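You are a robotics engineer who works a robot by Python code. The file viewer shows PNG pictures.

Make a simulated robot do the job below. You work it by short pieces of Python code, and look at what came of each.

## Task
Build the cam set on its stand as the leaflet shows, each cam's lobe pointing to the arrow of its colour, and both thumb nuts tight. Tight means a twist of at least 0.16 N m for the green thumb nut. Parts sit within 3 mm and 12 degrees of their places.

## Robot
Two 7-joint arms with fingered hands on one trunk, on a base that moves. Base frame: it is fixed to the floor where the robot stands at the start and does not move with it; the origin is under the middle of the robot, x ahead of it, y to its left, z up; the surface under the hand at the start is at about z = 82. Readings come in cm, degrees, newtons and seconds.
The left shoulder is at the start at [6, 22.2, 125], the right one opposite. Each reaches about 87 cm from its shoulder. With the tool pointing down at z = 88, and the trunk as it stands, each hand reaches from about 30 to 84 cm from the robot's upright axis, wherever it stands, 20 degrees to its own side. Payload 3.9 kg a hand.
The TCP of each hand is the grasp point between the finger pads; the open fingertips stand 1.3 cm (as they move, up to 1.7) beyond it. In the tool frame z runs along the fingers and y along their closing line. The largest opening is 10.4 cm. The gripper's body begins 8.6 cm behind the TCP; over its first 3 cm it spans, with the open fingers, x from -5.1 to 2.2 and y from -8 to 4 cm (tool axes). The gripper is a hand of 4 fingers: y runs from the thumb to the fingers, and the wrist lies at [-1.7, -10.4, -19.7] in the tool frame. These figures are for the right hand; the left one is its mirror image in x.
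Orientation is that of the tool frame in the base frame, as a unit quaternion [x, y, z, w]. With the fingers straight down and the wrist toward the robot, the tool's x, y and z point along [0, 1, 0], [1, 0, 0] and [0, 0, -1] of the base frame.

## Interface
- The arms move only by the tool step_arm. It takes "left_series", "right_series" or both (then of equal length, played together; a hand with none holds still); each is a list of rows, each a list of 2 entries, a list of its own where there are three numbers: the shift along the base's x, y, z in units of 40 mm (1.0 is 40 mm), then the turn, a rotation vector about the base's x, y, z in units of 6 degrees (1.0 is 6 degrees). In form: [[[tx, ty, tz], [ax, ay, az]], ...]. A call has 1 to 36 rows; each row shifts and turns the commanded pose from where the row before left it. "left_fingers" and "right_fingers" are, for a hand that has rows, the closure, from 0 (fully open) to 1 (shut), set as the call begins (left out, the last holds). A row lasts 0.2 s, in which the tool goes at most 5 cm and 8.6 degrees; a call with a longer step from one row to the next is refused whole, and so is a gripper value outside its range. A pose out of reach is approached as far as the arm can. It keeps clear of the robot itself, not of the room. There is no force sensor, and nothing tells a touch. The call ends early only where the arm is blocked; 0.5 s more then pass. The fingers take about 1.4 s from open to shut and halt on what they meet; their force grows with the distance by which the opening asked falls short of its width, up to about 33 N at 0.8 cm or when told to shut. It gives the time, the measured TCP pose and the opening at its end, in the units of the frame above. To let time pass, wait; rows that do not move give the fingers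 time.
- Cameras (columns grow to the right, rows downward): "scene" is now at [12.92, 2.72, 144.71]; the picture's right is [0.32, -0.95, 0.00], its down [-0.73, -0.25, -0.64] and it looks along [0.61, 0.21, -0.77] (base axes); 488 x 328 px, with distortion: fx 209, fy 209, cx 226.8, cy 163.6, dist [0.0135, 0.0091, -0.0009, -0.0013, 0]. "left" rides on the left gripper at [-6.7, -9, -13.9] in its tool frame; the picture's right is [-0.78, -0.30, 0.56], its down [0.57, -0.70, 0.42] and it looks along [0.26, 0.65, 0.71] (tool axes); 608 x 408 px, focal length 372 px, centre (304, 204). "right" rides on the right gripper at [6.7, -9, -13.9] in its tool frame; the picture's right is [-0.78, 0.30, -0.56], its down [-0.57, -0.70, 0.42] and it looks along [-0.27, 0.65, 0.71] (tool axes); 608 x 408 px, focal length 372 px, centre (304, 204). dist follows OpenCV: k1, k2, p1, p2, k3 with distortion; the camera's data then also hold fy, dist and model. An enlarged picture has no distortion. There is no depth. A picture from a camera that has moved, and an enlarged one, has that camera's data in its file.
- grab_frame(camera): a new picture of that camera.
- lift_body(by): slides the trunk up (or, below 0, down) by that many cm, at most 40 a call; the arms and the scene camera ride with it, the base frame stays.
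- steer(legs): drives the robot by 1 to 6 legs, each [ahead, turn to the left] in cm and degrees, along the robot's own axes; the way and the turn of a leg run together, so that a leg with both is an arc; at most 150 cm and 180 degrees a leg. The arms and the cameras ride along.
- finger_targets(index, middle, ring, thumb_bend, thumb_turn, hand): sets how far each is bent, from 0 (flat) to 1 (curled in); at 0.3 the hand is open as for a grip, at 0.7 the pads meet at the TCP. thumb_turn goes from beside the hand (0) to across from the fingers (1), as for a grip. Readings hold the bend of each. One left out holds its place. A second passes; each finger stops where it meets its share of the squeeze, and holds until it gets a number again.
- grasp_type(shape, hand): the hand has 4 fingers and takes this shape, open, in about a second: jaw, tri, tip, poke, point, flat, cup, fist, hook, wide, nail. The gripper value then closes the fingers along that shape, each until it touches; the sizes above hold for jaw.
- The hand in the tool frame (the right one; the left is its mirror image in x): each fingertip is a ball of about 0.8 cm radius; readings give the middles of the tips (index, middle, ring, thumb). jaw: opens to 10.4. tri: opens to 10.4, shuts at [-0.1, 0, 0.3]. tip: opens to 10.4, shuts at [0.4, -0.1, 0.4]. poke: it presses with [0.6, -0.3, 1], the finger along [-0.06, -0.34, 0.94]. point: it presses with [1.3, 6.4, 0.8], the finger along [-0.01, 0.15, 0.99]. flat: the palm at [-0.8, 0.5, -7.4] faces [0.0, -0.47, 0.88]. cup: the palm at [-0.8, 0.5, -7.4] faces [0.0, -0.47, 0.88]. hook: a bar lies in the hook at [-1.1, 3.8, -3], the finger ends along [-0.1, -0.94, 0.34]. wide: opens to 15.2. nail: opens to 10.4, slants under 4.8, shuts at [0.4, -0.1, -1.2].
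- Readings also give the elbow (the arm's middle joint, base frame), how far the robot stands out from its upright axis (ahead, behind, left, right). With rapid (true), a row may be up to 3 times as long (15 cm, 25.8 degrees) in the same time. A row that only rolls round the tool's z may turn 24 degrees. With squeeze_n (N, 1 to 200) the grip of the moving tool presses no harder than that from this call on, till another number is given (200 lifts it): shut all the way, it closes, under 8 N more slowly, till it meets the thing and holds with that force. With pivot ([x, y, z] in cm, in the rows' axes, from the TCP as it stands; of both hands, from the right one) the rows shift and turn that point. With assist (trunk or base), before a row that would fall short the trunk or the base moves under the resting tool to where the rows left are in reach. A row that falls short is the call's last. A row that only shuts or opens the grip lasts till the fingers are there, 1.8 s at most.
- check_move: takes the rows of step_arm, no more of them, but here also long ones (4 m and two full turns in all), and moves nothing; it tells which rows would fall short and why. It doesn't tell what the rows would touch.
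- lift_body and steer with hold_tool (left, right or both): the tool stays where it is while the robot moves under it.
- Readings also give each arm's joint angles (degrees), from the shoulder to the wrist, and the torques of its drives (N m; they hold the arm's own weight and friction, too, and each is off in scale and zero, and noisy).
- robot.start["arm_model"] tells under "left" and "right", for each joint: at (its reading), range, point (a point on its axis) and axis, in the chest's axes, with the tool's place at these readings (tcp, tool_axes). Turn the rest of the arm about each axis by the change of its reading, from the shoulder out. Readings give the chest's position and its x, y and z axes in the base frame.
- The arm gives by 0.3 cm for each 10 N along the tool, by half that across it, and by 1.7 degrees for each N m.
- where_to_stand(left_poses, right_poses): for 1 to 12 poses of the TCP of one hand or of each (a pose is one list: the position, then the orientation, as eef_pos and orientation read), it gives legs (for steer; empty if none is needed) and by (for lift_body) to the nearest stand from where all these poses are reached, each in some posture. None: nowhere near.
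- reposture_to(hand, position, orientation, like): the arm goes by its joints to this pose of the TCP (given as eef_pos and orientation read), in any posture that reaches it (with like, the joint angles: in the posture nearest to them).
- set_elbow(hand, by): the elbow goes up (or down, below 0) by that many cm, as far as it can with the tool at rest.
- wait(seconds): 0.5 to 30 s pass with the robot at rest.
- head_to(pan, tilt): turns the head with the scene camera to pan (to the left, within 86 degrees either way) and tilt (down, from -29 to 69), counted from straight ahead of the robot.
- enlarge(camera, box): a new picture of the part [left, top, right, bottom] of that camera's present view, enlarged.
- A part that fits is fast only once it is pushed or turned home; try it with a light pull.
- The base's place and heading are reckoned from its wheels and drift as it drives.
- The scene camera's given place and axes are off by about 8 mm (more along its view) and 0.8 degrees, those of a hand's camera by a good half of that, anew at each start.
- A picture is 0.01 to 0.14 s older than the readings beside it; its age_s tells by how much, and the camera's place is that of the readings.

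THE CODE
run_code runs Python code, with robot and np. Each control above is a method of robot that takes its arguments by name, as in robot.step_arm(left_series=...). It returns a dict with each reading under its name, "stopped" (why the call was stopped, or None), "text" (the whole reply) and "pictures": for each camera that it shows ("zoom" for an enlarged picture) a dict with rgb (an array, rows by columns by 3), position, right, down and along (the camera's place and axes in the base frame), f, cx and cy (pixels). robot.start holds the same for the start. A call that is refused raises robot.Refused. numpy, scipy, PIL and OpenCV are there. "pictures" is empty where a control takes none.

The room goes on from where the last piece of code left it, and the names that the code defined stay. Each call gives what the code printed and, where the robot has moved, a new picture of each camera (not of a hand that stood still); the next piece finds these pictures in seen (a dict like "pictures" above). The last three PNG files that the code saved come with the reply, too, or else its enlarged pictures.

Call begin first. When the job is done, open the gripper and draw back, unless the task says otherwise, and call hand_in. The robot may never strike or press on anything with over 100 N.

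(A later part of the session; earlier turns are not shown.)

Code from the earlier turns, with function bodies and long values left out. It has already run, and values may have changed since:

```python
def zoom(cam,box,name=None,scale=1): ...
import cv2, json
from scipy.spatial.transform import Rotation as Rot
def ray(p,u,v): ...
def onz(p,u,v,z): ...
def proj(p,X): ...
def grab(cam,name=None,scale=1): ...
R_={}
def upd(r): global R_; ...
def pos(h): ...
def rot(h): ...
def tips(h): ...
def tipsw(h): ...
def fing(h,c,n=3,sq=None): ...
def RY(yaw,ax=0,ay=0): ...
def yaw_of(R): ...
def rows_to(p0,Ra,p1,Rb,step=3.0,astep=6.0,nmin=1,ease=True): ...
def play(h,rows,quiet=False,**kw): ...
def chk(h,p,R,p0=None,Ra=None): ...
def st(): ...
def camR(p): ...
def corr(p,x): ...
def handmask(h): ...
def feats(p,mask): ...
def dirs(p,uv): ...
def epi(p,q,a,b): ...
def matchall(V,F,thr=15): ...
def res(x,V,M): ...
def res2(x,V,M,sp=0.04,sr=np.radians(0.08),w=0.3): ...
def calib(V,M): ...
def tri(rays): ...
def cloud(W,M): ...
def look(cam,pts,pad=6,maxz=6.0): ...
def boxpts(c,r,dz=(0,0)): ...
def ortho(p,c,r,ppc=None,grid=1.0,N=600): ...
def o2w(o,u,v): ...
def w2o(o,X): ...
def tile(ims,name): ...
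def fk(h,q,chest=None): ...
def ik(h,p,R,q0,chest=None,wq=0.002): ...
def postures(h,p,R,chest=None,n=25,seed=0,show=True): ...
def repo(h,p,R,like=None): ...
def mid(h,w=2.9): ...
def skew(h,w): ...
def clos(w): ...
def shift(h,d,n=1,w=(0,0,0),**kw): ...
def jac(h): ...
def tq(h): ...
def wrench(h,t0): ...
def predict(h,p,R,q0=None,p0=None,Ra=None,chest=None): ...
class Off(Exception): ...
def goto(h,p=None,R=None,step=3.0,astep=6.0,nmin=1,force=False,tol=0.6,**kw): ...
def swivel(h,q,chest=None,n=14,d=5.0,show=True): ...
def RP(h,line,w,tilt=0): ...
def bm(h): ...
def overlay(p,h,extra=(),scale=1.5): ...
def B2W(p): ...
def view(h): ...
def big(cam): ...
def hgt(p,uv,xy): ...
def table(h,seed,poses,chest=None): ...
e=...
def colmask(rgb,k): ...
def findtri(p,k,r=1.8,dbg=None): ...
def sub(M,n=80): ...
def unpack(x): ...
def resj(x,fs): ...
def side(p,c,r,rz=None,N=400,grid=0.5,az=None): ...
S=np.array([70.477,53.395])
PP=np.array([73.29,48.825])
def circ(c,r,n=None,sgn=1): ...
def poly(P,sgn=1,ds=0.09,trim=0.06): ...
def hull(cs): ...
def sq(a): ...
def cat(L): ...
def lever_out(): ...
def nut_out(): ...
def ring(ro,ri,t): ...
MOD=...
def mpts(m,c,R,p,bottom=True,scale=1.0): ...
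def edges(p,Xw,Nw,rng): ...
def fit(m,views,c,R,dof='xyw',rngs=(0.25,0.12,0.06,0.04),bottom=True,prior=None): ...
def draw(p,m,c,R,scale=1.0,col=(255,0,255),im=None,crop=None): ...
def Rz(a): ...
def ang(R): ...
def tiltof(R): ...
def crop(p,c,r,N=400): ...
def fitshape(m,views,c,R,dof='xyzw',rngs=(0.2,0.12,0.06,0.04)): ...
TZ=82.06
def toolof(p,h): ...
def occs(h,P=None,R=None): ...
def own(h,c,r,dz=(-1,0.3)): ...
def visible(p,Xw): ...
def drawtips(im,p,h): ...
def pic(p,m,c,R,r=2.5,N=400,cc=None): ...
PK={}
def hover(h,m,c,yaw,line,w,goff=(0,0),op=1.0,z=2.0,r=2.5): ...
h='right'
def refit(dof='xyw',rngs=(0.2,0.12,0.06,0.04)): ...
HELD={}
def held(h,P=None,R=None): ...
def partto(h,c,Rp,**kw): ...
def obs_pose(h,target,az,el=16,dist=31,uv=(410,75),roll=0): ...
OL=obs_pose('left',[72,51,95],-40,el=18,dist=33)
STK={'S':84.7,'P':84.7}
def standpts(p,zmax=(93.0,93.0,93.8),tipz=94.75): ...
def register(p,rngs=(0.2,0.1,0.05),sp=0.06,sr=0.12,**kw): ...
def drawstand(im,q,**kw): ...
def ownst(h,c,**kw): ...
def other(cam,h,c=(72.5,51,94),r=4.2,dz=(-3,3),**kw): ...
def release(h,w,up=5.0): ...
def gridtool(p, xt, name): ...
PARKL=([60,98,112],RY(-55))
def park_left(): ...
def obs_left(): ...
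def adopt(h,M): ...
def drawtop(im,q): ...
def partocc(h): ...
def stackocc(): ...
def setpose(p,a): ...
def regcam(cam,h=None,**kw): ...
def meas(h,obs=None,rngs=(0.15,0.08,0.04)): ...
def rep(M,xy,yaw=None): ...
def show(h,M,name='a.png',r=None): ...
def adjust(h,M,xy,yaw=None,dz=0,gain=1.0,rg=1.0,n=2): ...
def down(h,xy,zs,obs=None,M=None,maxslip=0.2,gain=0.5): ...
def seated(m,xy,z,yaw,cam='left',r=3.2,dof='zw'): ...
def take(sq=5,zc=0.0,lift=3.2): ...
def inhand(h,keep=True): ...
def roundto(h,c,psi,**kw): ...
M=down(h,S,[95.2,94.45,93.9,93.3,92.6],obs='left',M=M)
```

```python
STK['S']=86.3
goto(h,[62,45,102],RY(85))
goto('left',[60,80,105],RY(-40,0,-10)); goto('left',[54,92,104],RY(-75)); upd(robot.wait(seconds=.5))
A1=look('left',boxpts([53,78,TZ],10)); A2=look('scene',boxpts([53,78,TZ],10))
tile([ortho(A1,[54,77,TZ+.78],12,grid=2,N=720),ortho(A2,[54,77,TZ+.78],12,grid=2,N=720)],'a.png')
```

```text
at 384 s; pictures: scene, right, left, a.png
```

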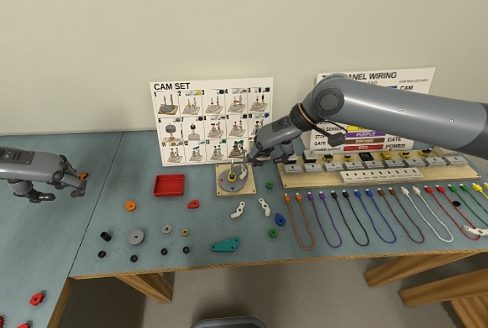

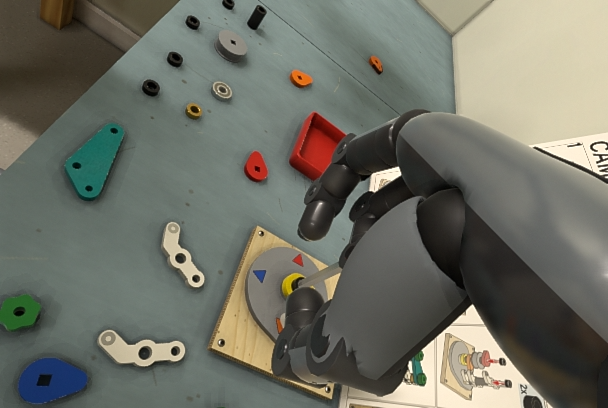

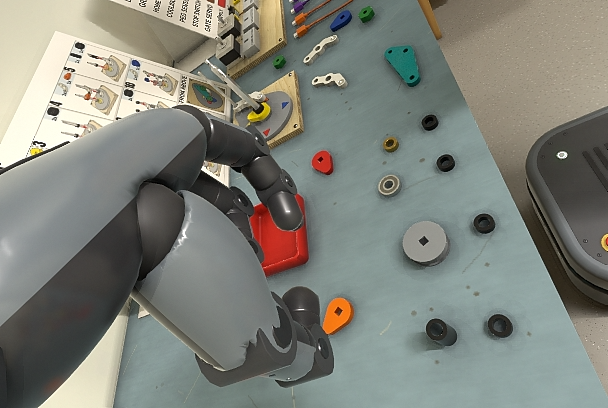

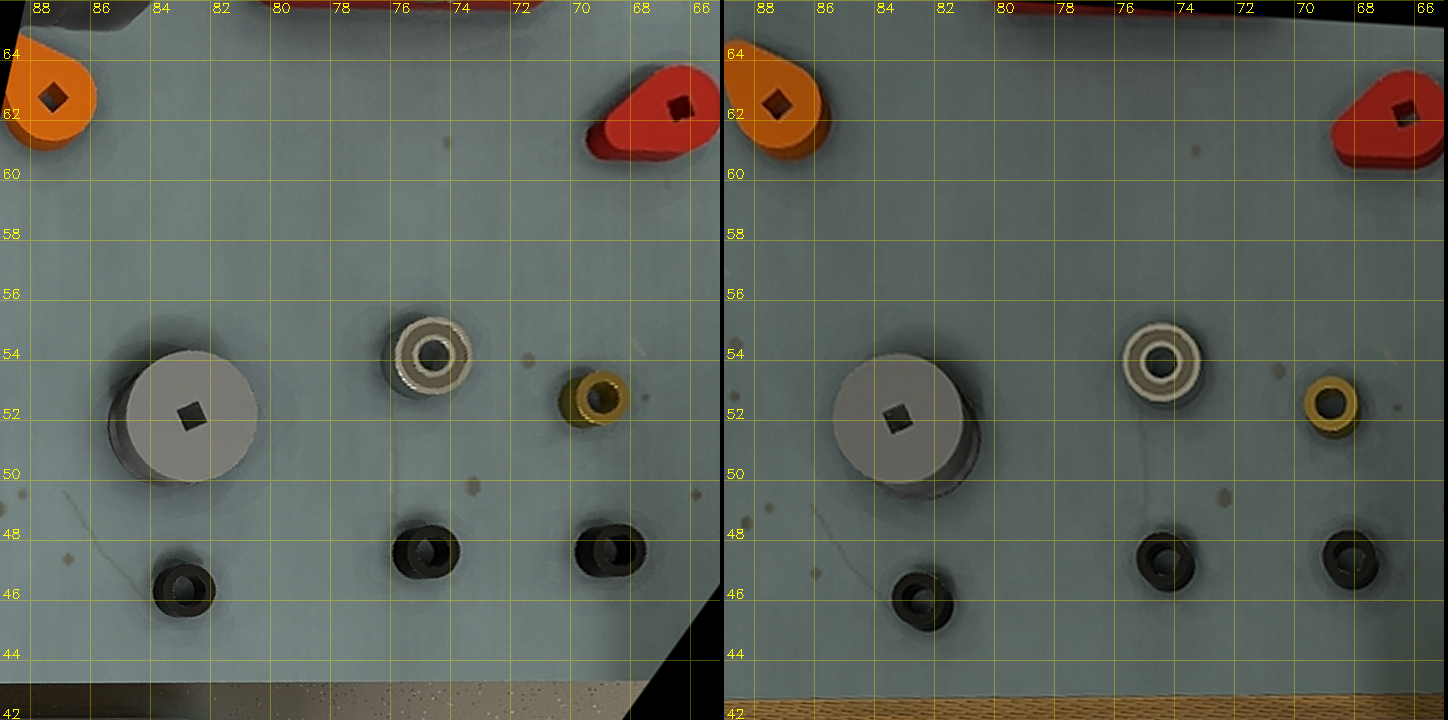

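```python
A3=look('left',boxpts([49,90,TZ],4))
c5,_,q,_=fit('sp',[A3],[46.6,90.2,TZ+.78],Rz(0),'xy',rngs=(0.8,0.5,0.25,0.1,0.05)); print('sp5',c5.round(2),q)
tile([ortho(A3,[49,90,TZ+.78],4,N=400),ortho(A3,[49,90,TZ+3.2],4,N=400)],'b.png')
goto('left',*PARKL)
def inhand(h,keep=True,tz=None):
    H=HELD[h]; c,Rp=held(h); p=own(h,c,H['r']); c,Rp=held(h,p['P'],p['R'])
    c1,R2,q,n=fit(H['m'],[p],c,Rp,'xyzuvw',rngs=(0.2,0.12,0.08,0.04))
    d=c1-p['position']; d/=np.linalg.norm(d); c2=c1+d*((c-c1)@d+H.pop('sag',0.15)); H['sag']=0
    print('in hand: w',R_[h+'_grip_width'],'t',H['t'].round(2),'moved',(c2-c).round(2),'depth %.2f'%((c1-c)@d),'turned',np.degrees((R2*Rp.inv()).as_rotvec()).round(1),'q %.2f'%q)
    if keep: H['t']=p['R'].inv().apply(c2-p['P']); H['R']=p['R'].inv()*R2
    return pic(p,H['m'],c1,R2,H['r']*1.1,300)
goto(h,[53,60,97],RY(105))
im=hover(h,'sp',[47.65,68.35],0,120,1.5,op=1.3,r=1.8,z=2.2); st()
if np.linalg.norm(PK['e'][:2])<0.4: tile(take(sq=4),'a.png')
```

```text
sp5 [47.03 90.57 82.84] 0.5384615384615384
part [47.77 68.4  82.82] yaw 0.0 q 0.93 n 122 err [0.03 0.05] open 2.72
left [ 60.19  97.91 112.1 ] yaw -55.1 z [ 0.  0. -1.] w 3.11 nail q [41.3, 116.2, -41.1, 108.8, 142.2, -59.3, -52.7] elbow [20.57, 106.46, 136.66]
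right [47.99 68.38 83.76] yaw 105.1 z [ 0.004  0.003 -1.   ] w 2.72 nail q [55.6, 34.7, -84.4, 113.3, 67.9, -44.5, -18.3] elbow [44.96, 25.2, 111.87]
t 391.3 base [12.26, 57.99, 0.3] chest [12.52, 57.6, 124.26]
err [-0.04 -0.07] z 82.36 82.29
err [-0.12 -0.2 ] z 81.52 81.38 w 2.72
err [0.04 0.04] z 81.55 81.59 w 2.8
shut: w 1.33 part [47.61 68.29 82.82] yaw 0.0 q 0.92 err [ 0.11 -0.09]
in hand: w 1.32 t [ 0.37 -0.18 -1.21] moved [ 0.04  0.08 -0.12] depth -0.04 turned [0.5 0.1 0. ] q 0.91
at 397 s; pictures: scene, right, left, b.png, a.png
```

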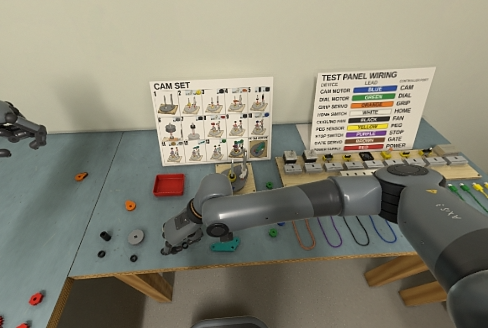

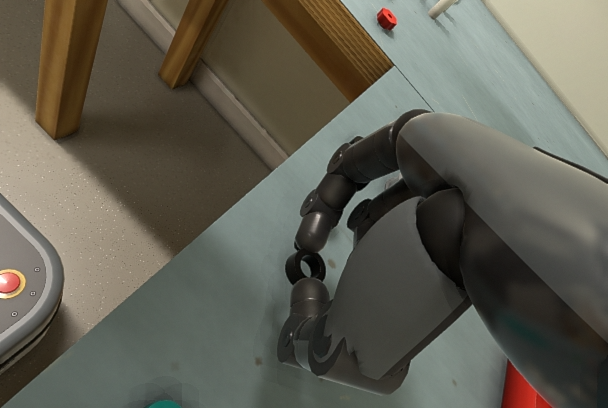

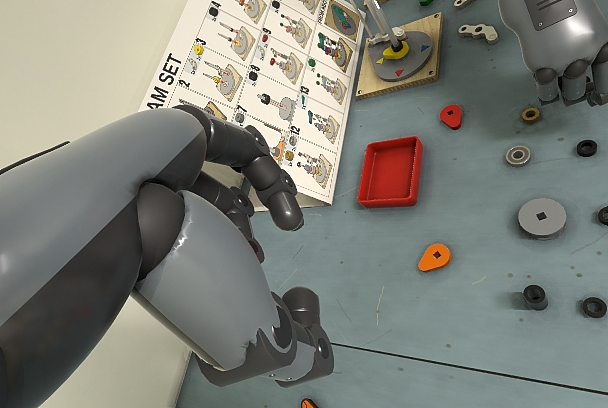

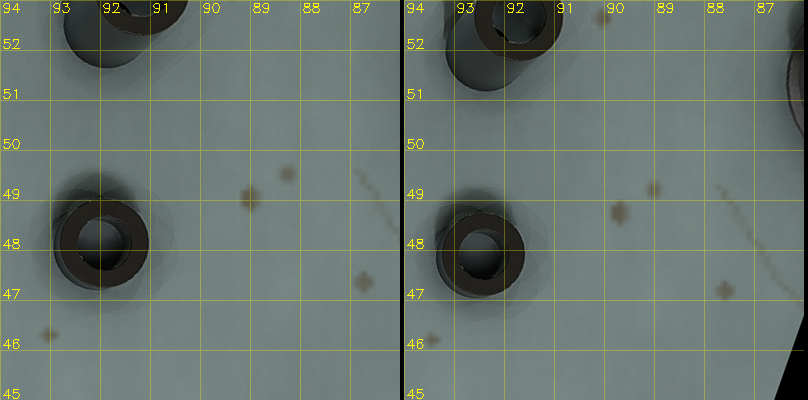

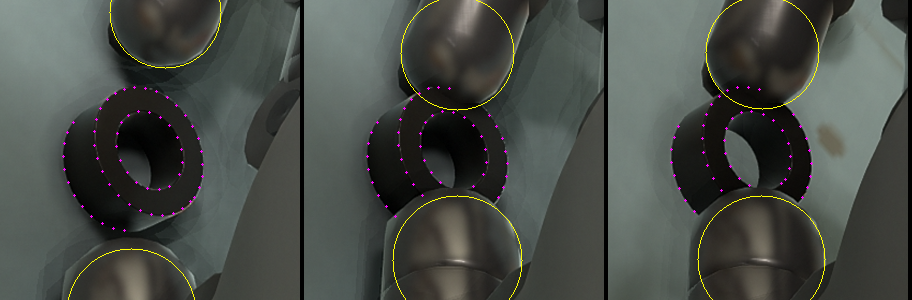

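```python
def obs_left():
    goto('left',[62,77,104],RY(-40,0,-10)); goto('left',*OL,step=2)
    if R_['left_elbow'][2]<112: upd(robot.set_elbow(hand='left',by=114-R_['left_elbow'][2]))
    upd(robot.wait(seconds=0.5))
def align(h,xy,yaw,obs,tol=0.07,nmax=3):
    for k in range(nmax):
        M=meas(h,obs); rep(M,xy)
        if M['qo']>0.6 and M['gap']<0.15 and np.linalg.norm(M['slip'])<0.4: adopt(h,M)
        else: print('observer fit doubtful'); return M,False
        dy=0 if yaw is None else (yaw-ang(M['R'])+180)%360-180
        t=0.65*tiltof(M['R'])+0.35*tiltof(M['Ro'])
        if np.linalg.norm(M['c'][:2]-xy)<tol and abs(dy)<1.0 and np.linalg.norm(t)<1.5: return M,True
        adjust(h,M,xy,yaw,gain=0.7,rg=0.8)
    M=meas(h,obs); rep(M,xy); return M,np.linalg.norm(M['c'][:2]-xy)<0.15
goto(h,pos(h)+[3,-3,13],step=2.5)
roundto(h,[64,51,99.5],80)
roundto(h,[*PP,94.95+0.78+1.2],80,step=2); obs_left(); roundto(h,[*PP,94.95+0.78+0.4],80,step=.5)
M,ok=align(h,PP,None,'left'); show(h,M)
if ok:
    M=down(h,PP,[95.2,94.45,93.9,93.35],M=M); M=meas(h,'left'); show(h,M,'b.png')
```

```text
top 96.17 off [-0.06 -0.33] yaw -24.5 tilt [ 2.3 -1.9] obs [ 0.8 -3.6] q 0.84 gap 0.02 | slip [-0.06 -0.13  0.08] [1.8 2.5 0. ] q 0.93
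top 96.28 off [-0.13 -0.06] yaw -25.2 tilt [0.4 0.6] obs [1.3 0.3] q 0.81 gap 0.06 | slip [-0.01 -0.   -0.06] [-0.4 -0.8 -0. ] q 0.97
top 96.21 off [ 0.03 -0.07] yaw -25.2 tilt [0.2 0. ] obs [-0.7 -2.1] q 0.88 gap 0.02 | slip [ 0.   -0.    0.06] [ 0.1  0.4 -0. ] q 0.92
top 96.22 off [-0.02 -0.05] yaw -25.4 tilt [0.3 0.6] obs [-1.2  1.5] q 0.78 gap 0.05 | slip [ 0.06  0.05 -0.06] [-0.2 -0.1  0. ] q 0.90
top 95.29 off [0.01 0.06] yaw -25.3 tilt [0.6 0.5]  | slip [-0.01 -0.   -0.  ] [-0.   0.2 -0. ] q 0.88
top 94.41 off [ 0.   -0.02] yaw -25.3 tilt [0.6 0.3]  | slip [-0. -0. -0.] [ 0.1  0.1 -0. ] q 0.96
top 93.85 off [-0.05  0.02] yaw -25.3 tilt [1.1 1.4]  | slip [-0.01 -0.01 -0.01] [-0.9  0.9 -0. ] q 0.91
top 93.44 off [-0.01  0.02] yaw -25.3 tilt [1.1 1.8]  | slip [-0.01 -0.01 -0.01] [-1.3  0.7 -0. ] q 0.92
at 415 s; pictures: scene, right, left, a.png, b.png
```

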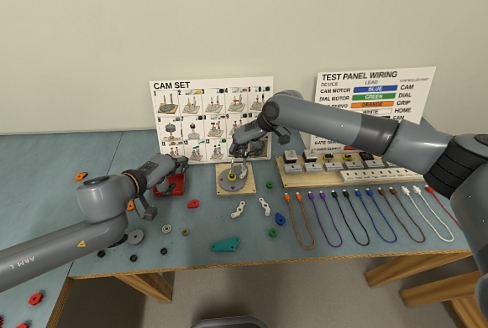

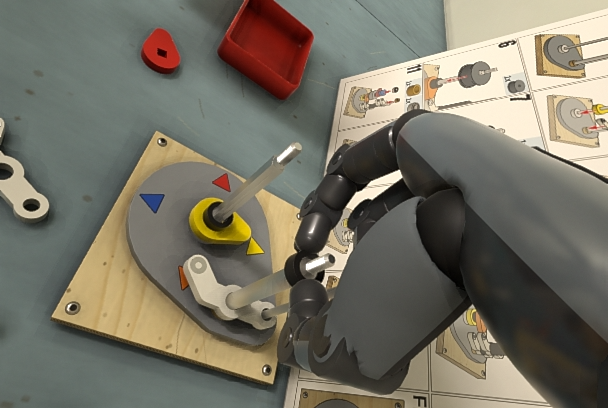

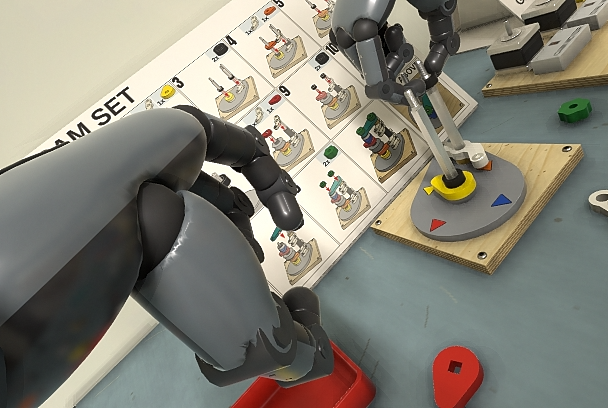

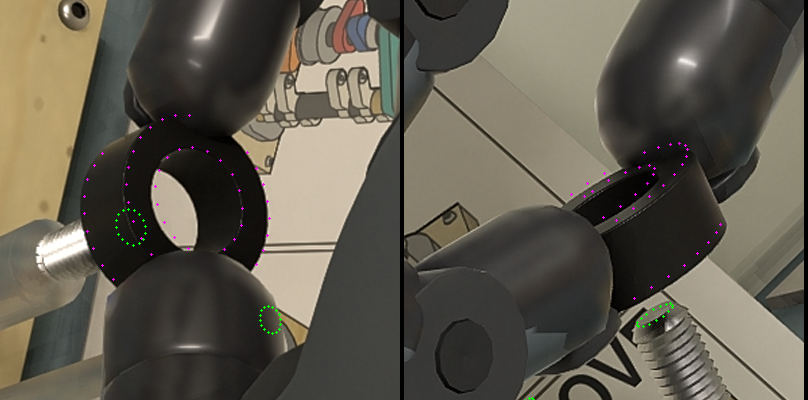

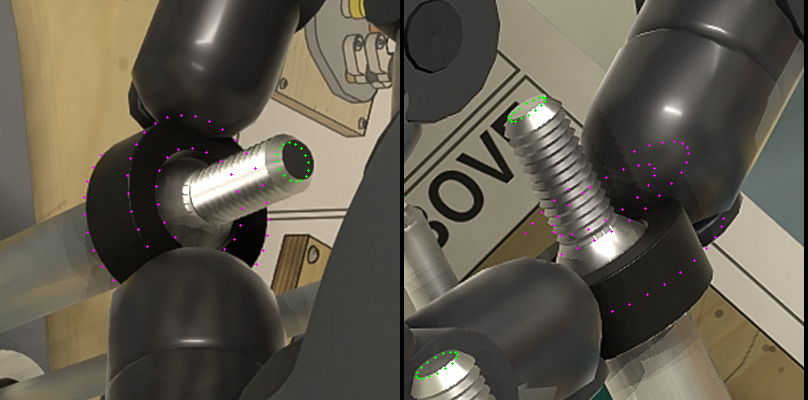

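```python
release(h,2.5); tile(seated('sp',PP,86.3,0),'b.png'); STK['P']=86.3
goto(h,[60,47,99],RY(55))
im=hover(h,'lever',[59.2,51.6],-27,63,1.8,op=1.2,r=3.2,z=2.2); st()
tile([im,look('scene',boxpts(PK['c'],5,(0,5)))],'a.png')
```

```text
sp top z 86.26 (expected 86.30) yaw 0.0 q 0.83
part [59.34 51.66 82.84] yaw -28.0 q 0.99 n 233 err [0.06 0.1 ] open 2.94
left [63.47 69.47 95.39] yaw -28.0 z [ 0.306 -0.261 -0.916] w 3.11 nail q [16.2, 71.6, -51.3, 129.0, 0.6, -28.7, 68.2] elbow [26.85, 106.46, 114.1]
right [59.5  51.4  83.83] yaw 49.5 z [ 0.001 -0.003 -1.   ] w 2.94 nail q [38.7, 59.4, -74.7, 120.0, 32.1, -40.4, 34.6] elbow [36.02, 14.0, 112.88]
t 422.9 base [12.26, 57.99, 0.3] chest [12.62, 57.57, 124.33]
at 423 s; pictures: scene, right, b.png, a.png
```

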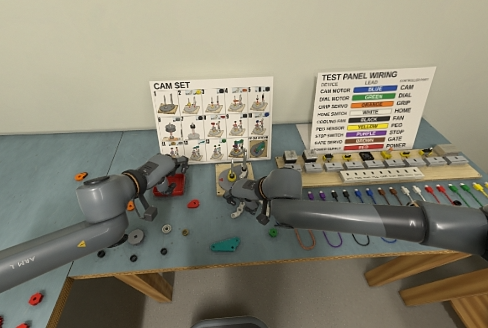

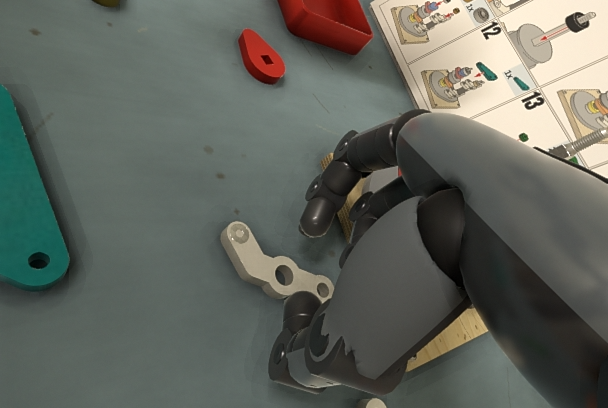

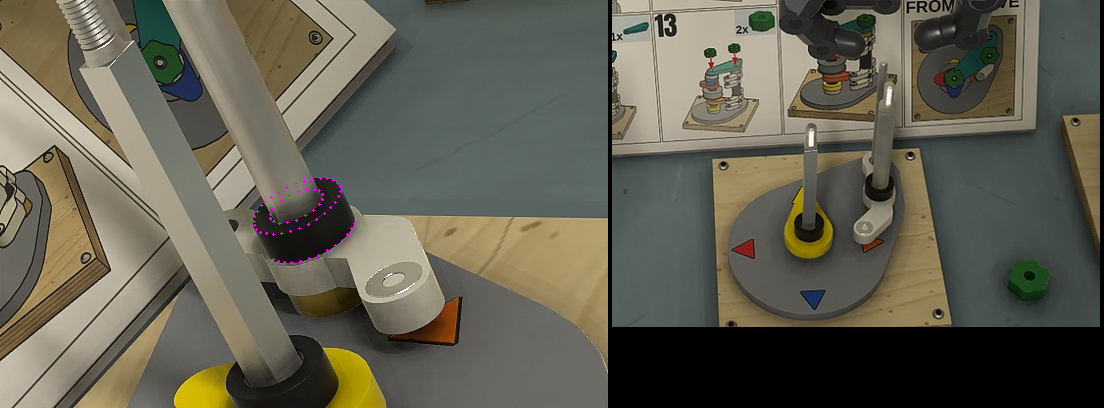

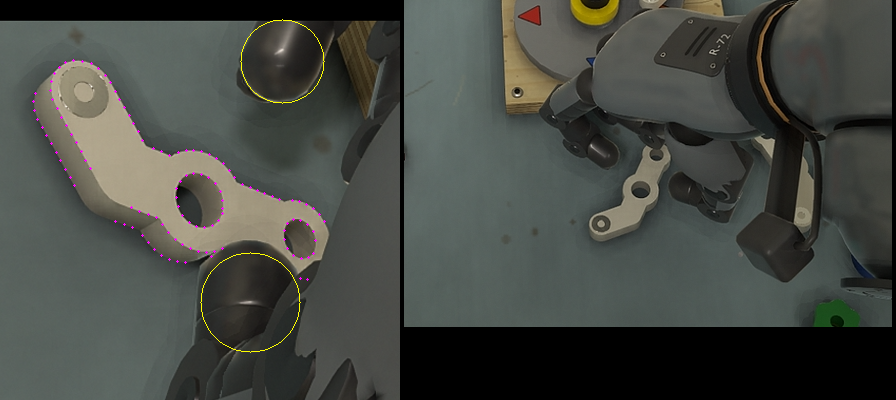

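```python
tile(take(sq=5),'b.png')
goto(h,pos(h)+[0,0,13.5],step=2.5)
partto(h,[66,48,99.5],Rz(0.1))
partto(h,[*PP,94.95+0.78+1.2],Rz(0.1),step=2); partto(h,[*PP,94.95+0.78+0.4],Rz(0.1),step=.5)
M,ok=align(h,PP,0.1,'left'); show(h,M); print(ok)
```

```text
err [ 0.04 -0.04] z 82.2 82.03
err [-0.05  0.08] z 81.58 81.7 w 2.94
shut: w 1.46 part [59.05 51.48 82.84] yaw -26.0 q 0.83 err [-0.17 -0.07]
in hand: w 1.45 t [ 0.54 -0.23 -1.12] moved [ 0.08  0.01 -0.13] depth 0.03 turned [ 3.3 -1.9  1.3] q 0.97
top 96.37 off [-0.15 -0.2 ] yaw -2.2 tilt [-0.9 -0.9] obs [-0.7 -0.7] q 0.95 gap 0.02 | slip [-0.13 -0.08  0.1 ] [ 1.1 -0.9 -2.2] q 0.93
top 96.34 off [-0.09  0.01] yaw -0.0 tilt [-0.2  0.1] obs [-0.2  0.4] q 0.98 gap 0.01 | slip [-0.01 -0.    0.03] [-0.   0.1  0. ] q 0.95
top 96.30 off [ 0.01 -0.02] yaw 0.1 tilt [-0.  -0.1] obs [-0.2  0.4] q 0.94 gap 0.04 | slip [-0.    0.    0.03] [0.1 0.2 0.1] q 0.94
True
at 435 s; pictures: scene, right, b.png, a.png
```

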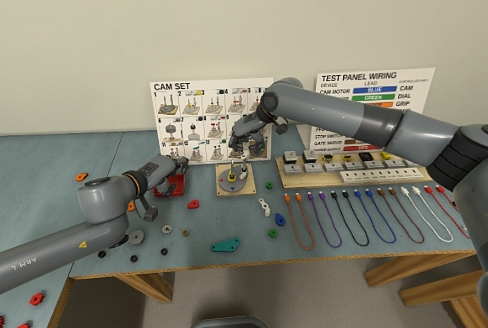

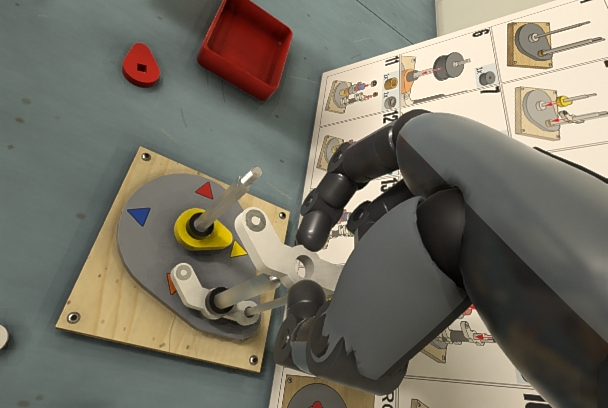

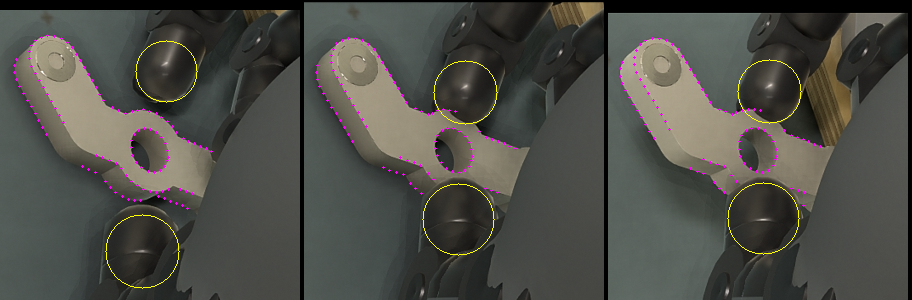

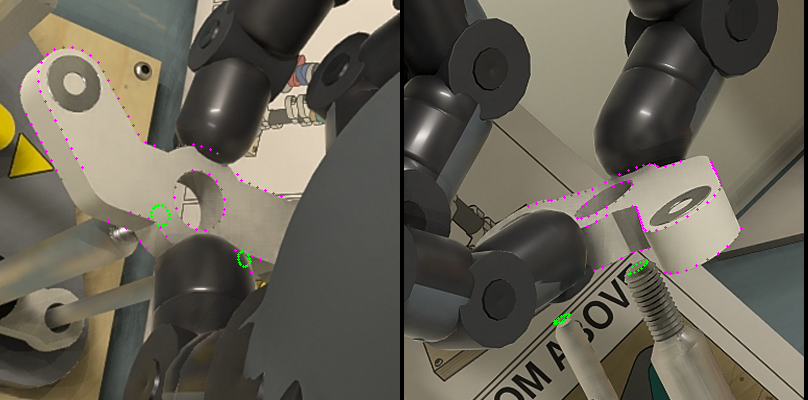

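```python
M=down(h,PP,[95.3,94.5,93.9,93.25],M=M); 
tile([crop(look('left',boxpts([*PP,94],3)),np.r_[PP,94],3.5,400),pic(M['V'][0],'lever',M['c'],M['R'],3.5)],'a.png')
if M['c'][2]<93.5 and np.linalg.norm(M['slip'])<0.12 and np.abs(M['turn']).max()<4:
    release(h,2.8); tile(seated('lever',PP,87.08,0),'b.png')
```

```text
top 95.32 off [ 0.02 -0.04] yaw 0.3 tilt [0.3 0.2]  | slip [-0.01 -0.01 -0.01] [-0.3  0.2  0.1] q 0.95
top 94.61 off [-0.04 -0.1 ] yaw 0.1 tilt [0.1 0.3]  | slip [-0.01 -0.01 -0.01] [-0.4  0.1  0. ] q 0.96
top 93.88 off [0.05 0.04] yaw 0.1 tilt [ 1.9 -0.1]  | slip [-0.02 -0.01 -0.02] [-0.   1.9 -0.1] q 0.89
top 93.11 off [-0.1  -0.09] yaw 1.5 tilt [ 0.9 -5.2]  | slip [-0.08 -0.09 -0.08] [5.2 0.7 1.3] q 0.90
at 440 s; pictures: scene, right, a.png
```

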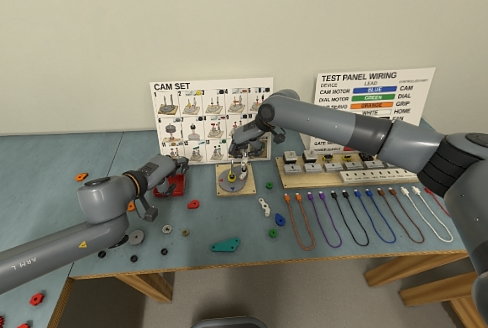

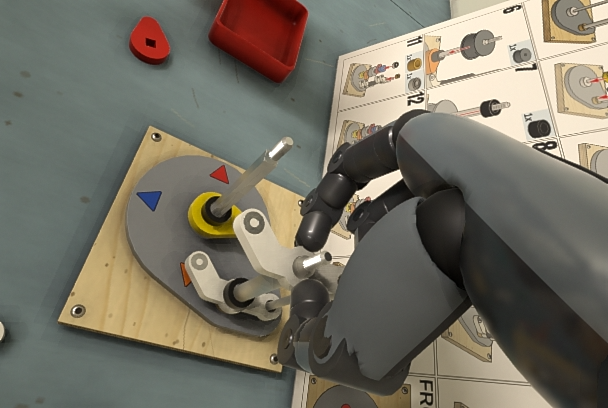

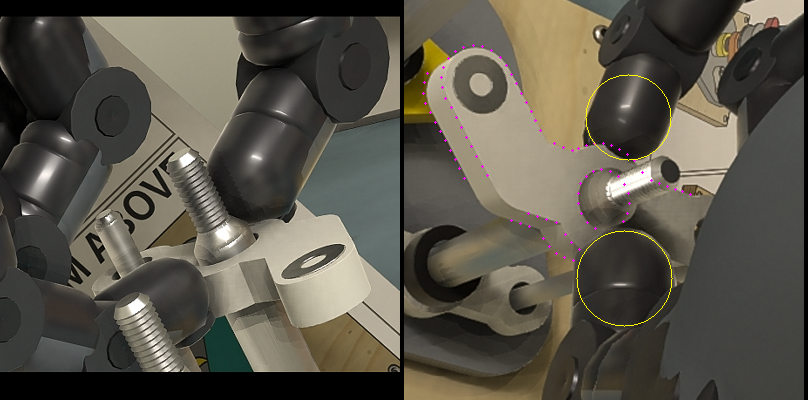

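```python
release(h,2.8); tile(seated('lever',PP,87.08,0),'b.png'); STK['P']=87.1
STK['extra']+=[(np.array([70.5,50.0,86.7]),0.9),(np.array([71.5,49.1,86.7]),0.9)]
PL=np.array([90,45,-100,90,-100,75,-60.])
table('left',PL,[([62.8,87.25,81.6],145),([62.8,87.25,96],145),([60,80,100],80),([62,70,100],30),([70.5,53.4,92],11),([70.5,53.4,99],11),([62.4,66.3,81.6],31),([52.6,91.7,83],90),([48,92,82],60),([52,83,82],40),([46.4,82.7,82],60)])
OR=obs_pose('right',[71,53,95],75,el=18,dist=33); print(OR[0],yaw_of(OR[1]),predict('right',*OR))
```

```text
lever top z 87.12 (expected 87.08) yaw 2.6 q 0.82
   [62.8, 87.25, 81.6] 145 [  73.   48. -105.   61.  -81.   90.   -9.] mg 25 elbow [ 46.  94. 121.] e 0.00
   [62.8, 87.25, 96] 145 [  88.   61. -106.   77.  -76.  101.   -7.] mg 14 elbow [ 44.  97. 130.] e 0.00
   [60, 80, 100] 80 [ 100.   65. -105.  110. -101.   95.  -38.] mg 20 elbow [ 43.  97. 135.] e 0.00
   [62, 70, 100] 30 [ 103.   61. -103.  117. -115.   77.  -67.] mg 27 elbow [ 44.  95. 136.] e 0.00
   [70.5, 53.4, 92] 11 [  96.   27. -103.   81. -117.   62.  -82.] mg 44 elbow [ 50.  81. 130.] e 0.00
   [70.5, 53.4, 99] 11 [ 102.   32.  -99.   85. -112.   67.  -87.] mg 48 elbow [ 50.  82. 133.] e 0.00
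   [62.4, 66.3, 81.6] 31 [  86.   36. -111.   97. -130.   70.  -52.] mg 34 elbow [ 50.  87. 126.] e 0.00
   [52.6, 91.7, 83] 90 [  80.   71. -116.  109. -118.   78.  -25.] mg 31 elbow [ 40. 101. 128.] e 0.00
   [48, 92, 82] 60 [  79.   80. -122.  126. -145.   72.  -35.] mg 18 elbow [ 36. 104. 129.] e 0.01
   [52, 83, 82] 40 [  82.   66. -120.  124. -146.   72.  -41.] mg 18 elbow [ 42. 100. 128.] e 0.01
   [46.4, 82.7, 82] 60 [  80.   61. -119.  127. -137.   84.  -22.] mg 17 elbow [ 44.  98. 126.] e 0.01
[74.16847499 32.88404854 95.22570904] 63.250210261028506 (array([ 39.42517141,  66.92610129, -41.57902007,  82.47474375,
       131.11797726, -52.56389268, -66.03818029]), np.float64(32.88202273736812), np.float64(117.54938801110723), np.float64(0.0021943293953281947))
at 443 s; pictures: scene, right, b.png
```

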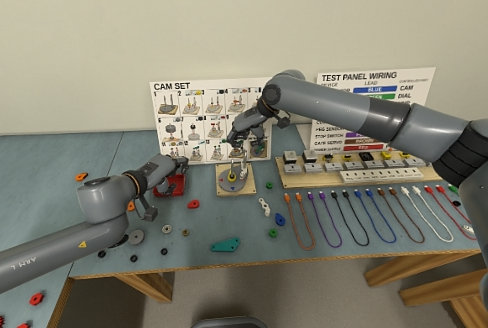

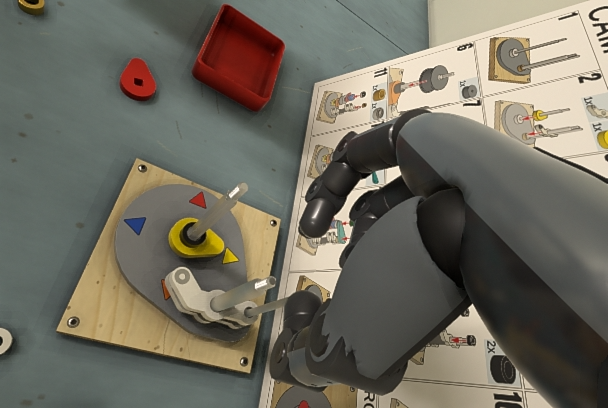

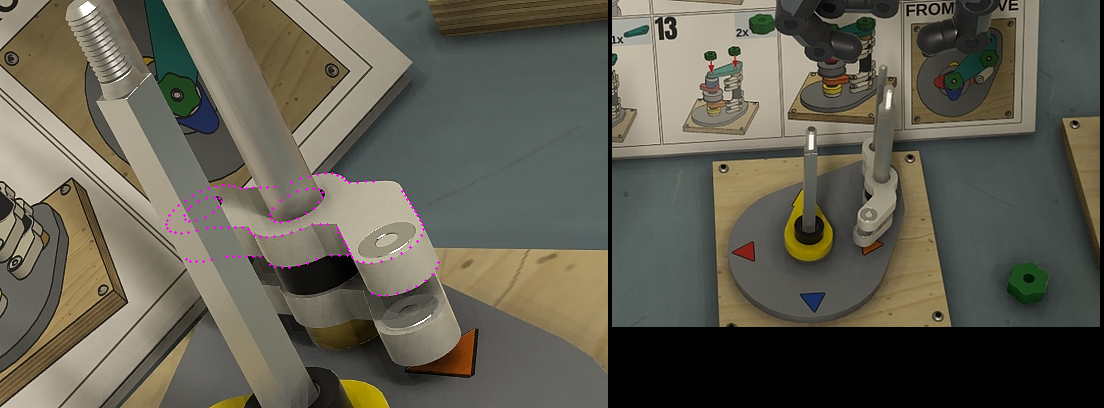

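```python
a=regcam('right'); p=setpose(look('right',boxpts([72,50,87],3.5)),a)
c2,R2,q,n=fit('lever',[p],[*PP,87.1],Rz(0),'xyw',rngs=(0.2,0.1,0.05),bottom=False); print(c2.round(2),ang(R2),q,'roller',(c2+R2.apply([-2.81,1.18,0])).round(2))
o=ortho(p,[72,50.5,87.1],3.5,N=500,grid=.5); im=o['rgb']
for u,v in w2o(o,Rz(-89.7).apply(np.c_[MOD['cam']['out'][0],0*MOD['cam']['out'][0][:,0]])+[*S,0]): cv2.circle(im,(int(u),int(v)),1,(255,100,0),-1)
tile([im],'a.png')
```

```text
[73.29 48.8  87.1 ] 2.0202357491555154 0.9329896907216495 roller [70.44 49.88 87.1 ]
at 443 s; pictures: a.png
```

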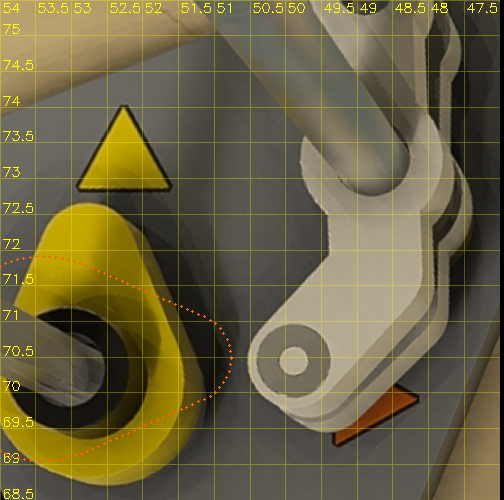

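```python
def obs_right():
    goto('right',[68,32,104],RY(65,0,-5)); goto('right',*OR,step=2)
    upd(robot.wait(seconds=0.5))
goto('right',[70,44,103],RY(70)); obs_right()
goto('left',[60,80,105],RY(-40,0,-10)); goto('left',[58,88,108],RY(10))
q,e=ik('left',np.array([58,88,108.]),RY(50),PL,wq=0.004); print(q.round(0),e)
repo('left',[58,88,108],RY(50),q); st()
```

```text
Traceback (most recent call last):
  File "code89", line 6, in <module>
    goto('left',[60,80,105],RY(-40,0,-10)); goto('left',[58,88,108],RY(10))
                                            ~~~~^^^^^^^^^^^^^^^^^^^^^^^^^^^
  File "code30", line 20, in goto
    if mg<-4 or ez<98 or e>0.5: raise Off('preview: q %s margin %.0f elbow z %.0f err %.1f'%(q.round(0),mg,ez,e))
                                ^^^^^^^^^^^^^^^^^^^^^^^^^^^^^^^^^^^^^^^^^^^^^^^^^^^^^^^^^^^^^^^^^^^^^^^^^^^^^^^^^
Off: preview: q [ 45. 120. -55. 150.  58. -50.  79.] margin -6 elbow z 135 err 0.0
at 450 s; pictures: scene, right, left
```

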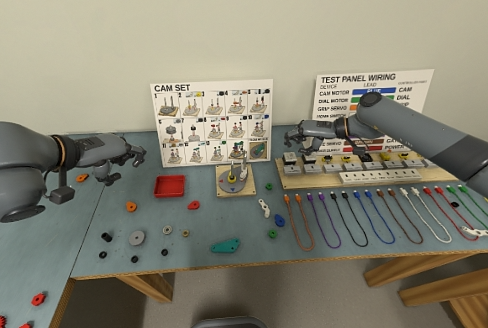

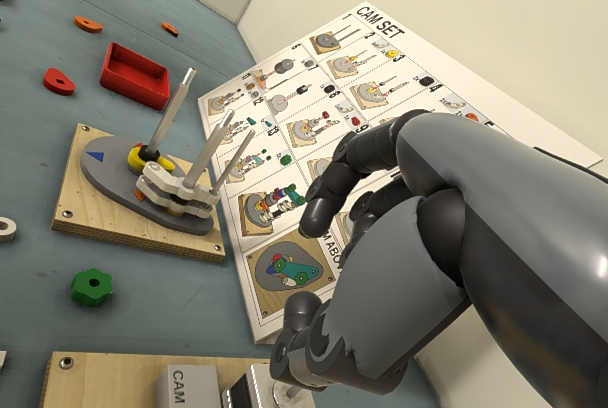

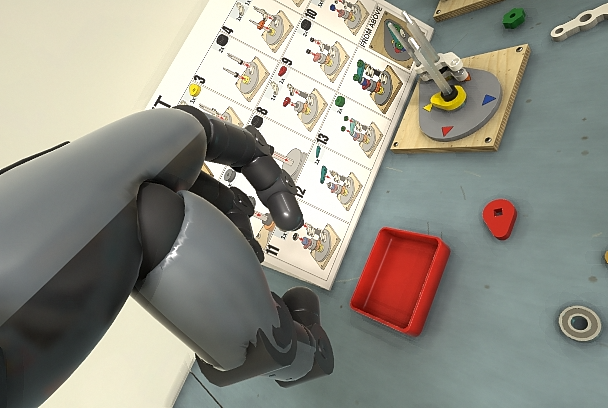

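```python
goto('left',[63,90,112],RY(-45))
q,e=ik('left',np.array([60,88,110.]),RY(45),PL,wq=0.004); print(q.round(0),e)
repo('left',[60,88,110],RY(45),q); st()
h='left'
goto(h,[61,88,98],RY(100)); goto(h,[62,88,92],RY(145))
im=hover(h,'cam',[62.8,87.25],45,135,2.7,op=1.2,r=2.6,z=2.3); st()
_=fitshape('cam',[PK['p']],PK['c'],PK['Rp'],'xyw')
tile([im,look('scene',boxpts(PK['c'],5,(0,5)))],'a.png')
```

```text
[ 101.   99.  -95.  125. -110.   82.  -87.] 0.004608654494927131
left [ 59.97  88.03 110.04] yaw 45.0 z [-0.001  0.003 -1.   ] w 3.11 nail q [95.6, 99.6, -88.4, 125.1, -109.9, 83.7, -88.1] elbow [28.13, 105.85, 136.22]
right [74.23 32.8  95.06] yaw 63.5 z [ 0.105  0.384 -0.917] w 2.81 nail q [40.8, 67.1, -44.2, 81.2, 133.5, -52.1, -68.4] elbow [36.06, 11.58, 118.5]
t 456.9 base [12.26, 57.99, 0.3] chest [12.51, 57.59, 125.01]
part [62.67 87.3  82.82] yaw 41.6 q 0.94 n 194 err [0.03 0.07] open 3.86
left [62.64 86.99 83.87] yaw 145.8 z [-0.001 -0.003 -1.   ] w 3.86 nail q [68.2, 50.6, -93.7, 64.1, -88.4, 96.0, -7.5] elbow [45.15, 95.47, 121.0]
right [74.24 32.79 95.05] yaw 63.5 z [ 0.105  0.382 -0.918] w 2.81 nail q [40.7, 66.9, -44.2, 81.0, 133.5, -52.1, -68.6] elbow [35.6, 11.55, 118.39]
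t 464.5 base [12.26, 57.99, 0.3] chest [12.58, 57.52, 125.17]
c [62.668 87.297 82.815] yaw 41.6 t 0.785 dOut -0.002 dHole 0.001 bottom 82.030 q 0.93
at 465 s; pictures: scene, left, a.png
```

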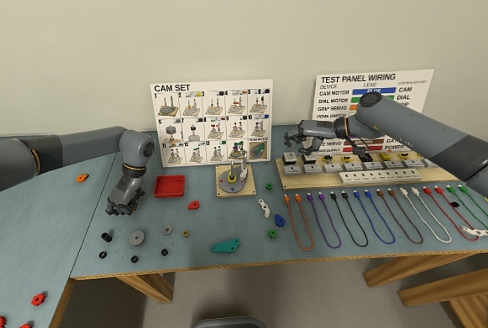

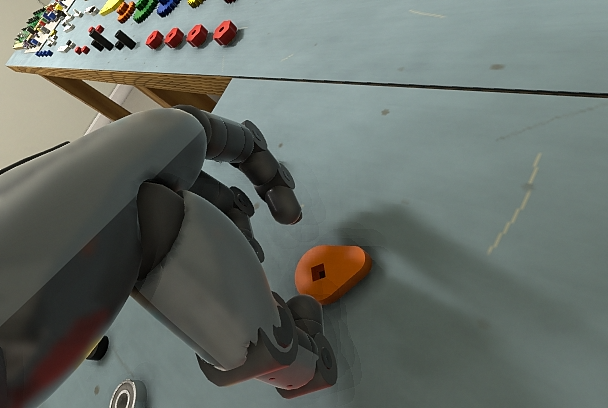

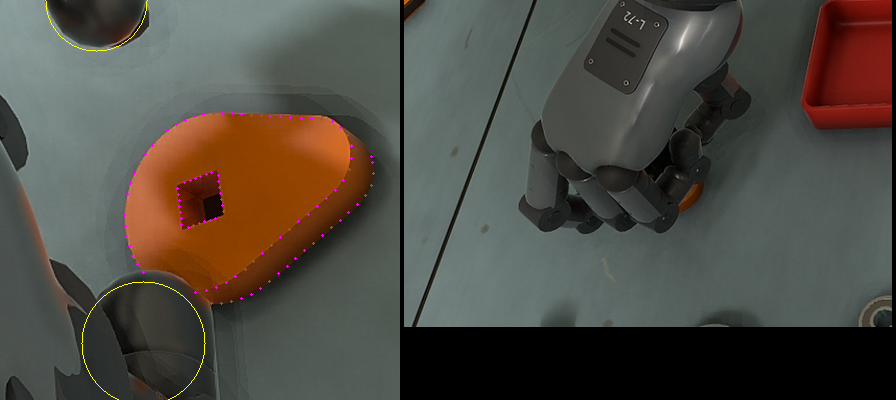

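```python
tile(take(sq=5),'b.png')
if R_['left_grip_width']>2:
    goto(h,pos(h)+[-1,0,12],step=2.5)
    goto(h,[61,78,100],RY(70)); partto(h,[63,64,100],Rz(-89.7)); st()
    partto(h,[*S,94.95+0.78+1.5],Rz(-89.7),step=2); partto(h,[*S,94.95+0.78+0.45],Rz(-89.7),step=.5)
    M,ok=align(h,S,-89.7,'right'); show(h,M); print(ok)
```

```text
err [-0.   -0.09] z 82.23 82.22
err [-0.05  0.04] z 81.78 81.68 w 3.91
err [-0.04  0.04] z 81.74 81.64 w 3.94
err [-0.07  0.01] z 81.6 81.67 w 3.95
shut: w 2.47 part [62.58 87.26 82.82] yaw 38.7 q 0.88 err [-0.1   0.01]
in hand: w 2.46 t [-0.4   0.02 -1.19] moved [-0.09  0.02 -0.12] depth -0.29 turned [ 0.3 -1.   1.1] q 0.88
left [62.68 64.26 99.02] yaw 16.1 z [ 0.001  0.014 -1.   ] w 2.38 nail q [92.1, 54.7, -91.3, 114.0, -122.6, 77.8, -78.3] elbow [46.07, 93.64, 132.46]
right [74.29 32.69 95.01] yaw 63.5 z [ 0.106  0.385 -0.917] w 2.81 nail q [40.9, 67.3, -44.2, 81.3, 133.6, -52.1, -68.3] elbow [35.79, 11.37, 118.43]
t 477.6 base [12.26, 57.99, 0.3] chest [12.52, 57.54, 124.74]
top 96.28 off [-0.28  0.06] yaw -90.8 tilt [-2.3  0.8] obs [-2.1 -0.4] q 0.78 gap 0.03 | slip [-0.16 -0.07  0.06] [-0.5 -2.3 -1. ] q 0.91
top 96.30 off [-0.03 -0.03] yaw -89.5 tilt [1.5 0.3] obs [ 1.4 -0.8] q 0.81 gap 0.04 | slip [ 0.02 -0.08  0.16] [-0.1  2.   0.2] q 0.91
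True
at 481 s; pictures: scene, left, b.png, a.png
```

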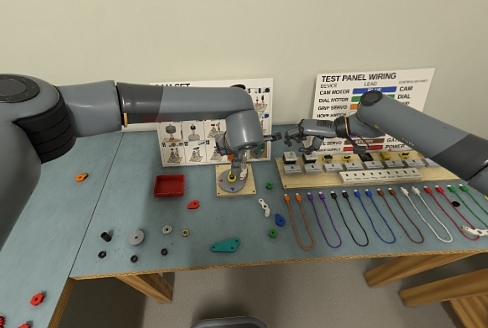

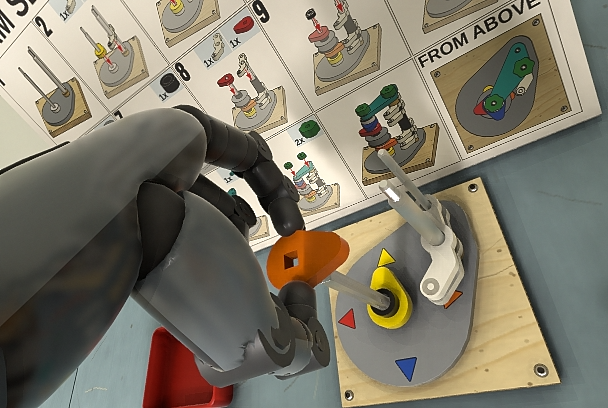

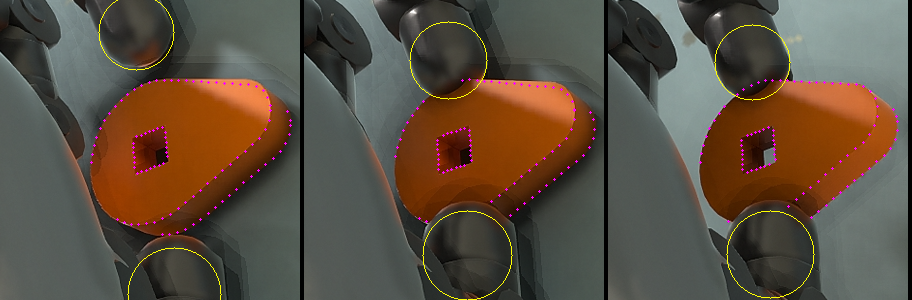

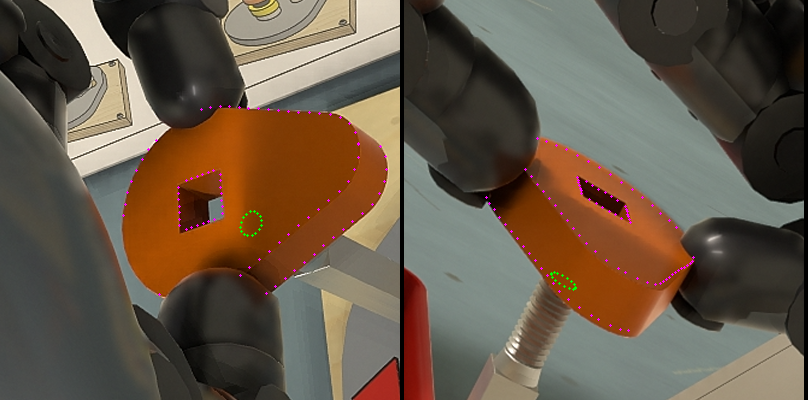

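```python
M=meas(h,'right'); rep(M,S); adopt(h,M)
M=down(h,S,[95.85,95.4,94.9,94.45],obs='right',M=M,gain=0.6,maxslip=0.2); show(h,M)
```

```text
top 96.30 off [-0.03 -0.04] yaw -89.5 tilt [1.6 0.4] obs [ 1.4 -0.8] q 0.84 gap 0.04 | slip [-0.01 -0.01  0.01] [-0.   0.1  0.1] q 0.94
top 95.93 off [-0.02 -0.12] yaw -89.6 tilt [1.6 0.2] obs [ 1.5 -0.7] q 0.87 gap 0.06 | slip [-0.01 -0.03  0.04] [ 0.1  0.  -0. ] q 0.89
top 95.34 off [0.11 0.  ] yaw -89.7 tilt [1.5 0.1] obs [ 1.5 -0.7] q 0.88 gap 0.01 | slip [ 0.01  0.05 -0.08] [ 0.1 -0.  -0. ] q 0.92
top 94.94 off [-0.11 -0.04] yaw -89.5 tilt [1.4 0.3] obs [ 1.5 -0.6] q 0.86 gap 0.07 | slip [-0.02 -0.06  0.09] [-0.1 -0.1 -0. ] q 0.93
top 94.40 off [0.04 0.1 ] yaw -89.5 tilt [1.5 0.2] obs [ 1.5 -0.4] q 0.87 gap 0.01 | slip [ 0.03  0.08 -0.12] [ 0.1 -0.1  0.1] q 0.89
at 484 s; pictures: scene, left, a.png
```

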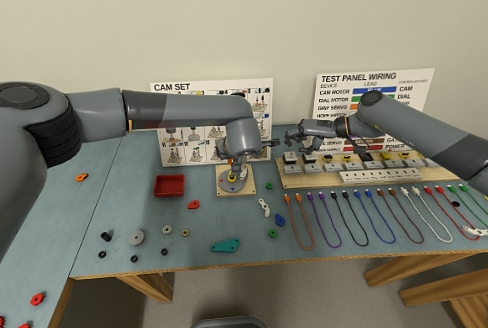

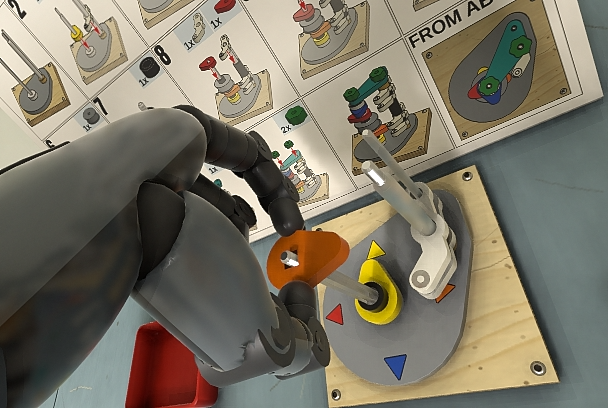

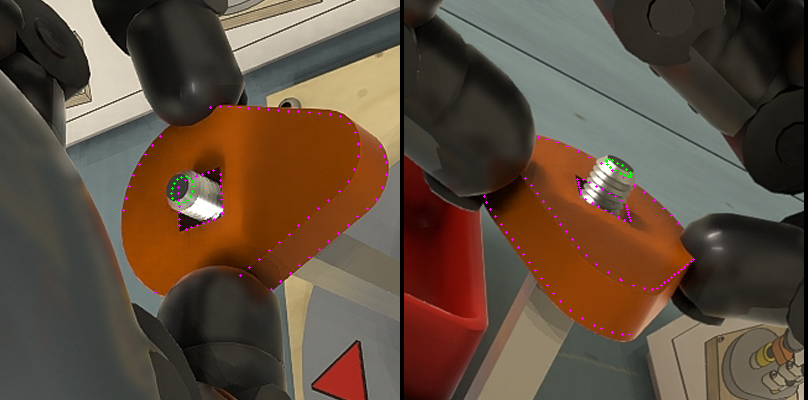

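```python
adjust(h,M,S,-89.7,gain=0.2,rg=0.8); M=meas(h,'right'); rep(M,S)
M=down(h,S,[94.05,93.7,93.3,92.8,92.3],obs='right',M=M,gain=0.3,maxslip=0.25); show(h,M)
if M['c'][2]<92.6 and M['slip'][2]<0.25:
    release(h,3.6); tile(seated('cam',S,87.08,-89.7,cam='right'),'b.png')
```

```text
top 94.33 off [0.09 0.09] yaw -89.9 tilt [0.3 0.5] obs [ 0.7 -0.3] q 0.84 gap 0.02 | slip [ 0.05  0.1  -0.15] [-0.1 -0.3 -0.2] q 0.87
top 94.13 off [0.03 0.05] yaw -89.8 tilt [0.2 0.8] obs [ 0.5 -0.2] q 0.90 gap 0.01 | slip [ 0.04  0.08 -0.12] [-0.5 -0.3 -0.1] q 0.88
top 93.71 off [0.04 0.01] yaw -89.8 tilt [0.2 0.5] obs [ 0.7 -0.2] q 0.83 gap 0.00 | slip [ 0.02  0.05 -0.08] [-0.2 -0.3 -0.1] q 0.89
top 93.27 off [0.02 0.03] yaw -89.4 tilt [0.2 1.3] obs [0.5 0.4] q 0.79 gap 0.00 | slip [ 0.02  0.05 -0.08] [-1.  -0.3  0.3] q 0.84
top 92.86 off [0.04 0.01] yaw -89.4 tilt [0.  0.9] obs [0.2 0.5] q 0.92 gap 0.01 | slip [ 0.03  0.06 -0.11] [-0.6 -0.5  0.3] q 0.87
top 92.26 off [0.05 0.04] yaw -89.6 tilt [-0.3  1.4] obs [0.2 0.8] q 0.87 gap 0.02 | slip [ 0.05  0.09 -0.15] [-1.1 -0.9  0.1] q 0.86
cam top z 87.16 (expected 87.08) yaw -91.6 q 0.76
at 492 s; pictures: scene, left, a.png, b.png
```

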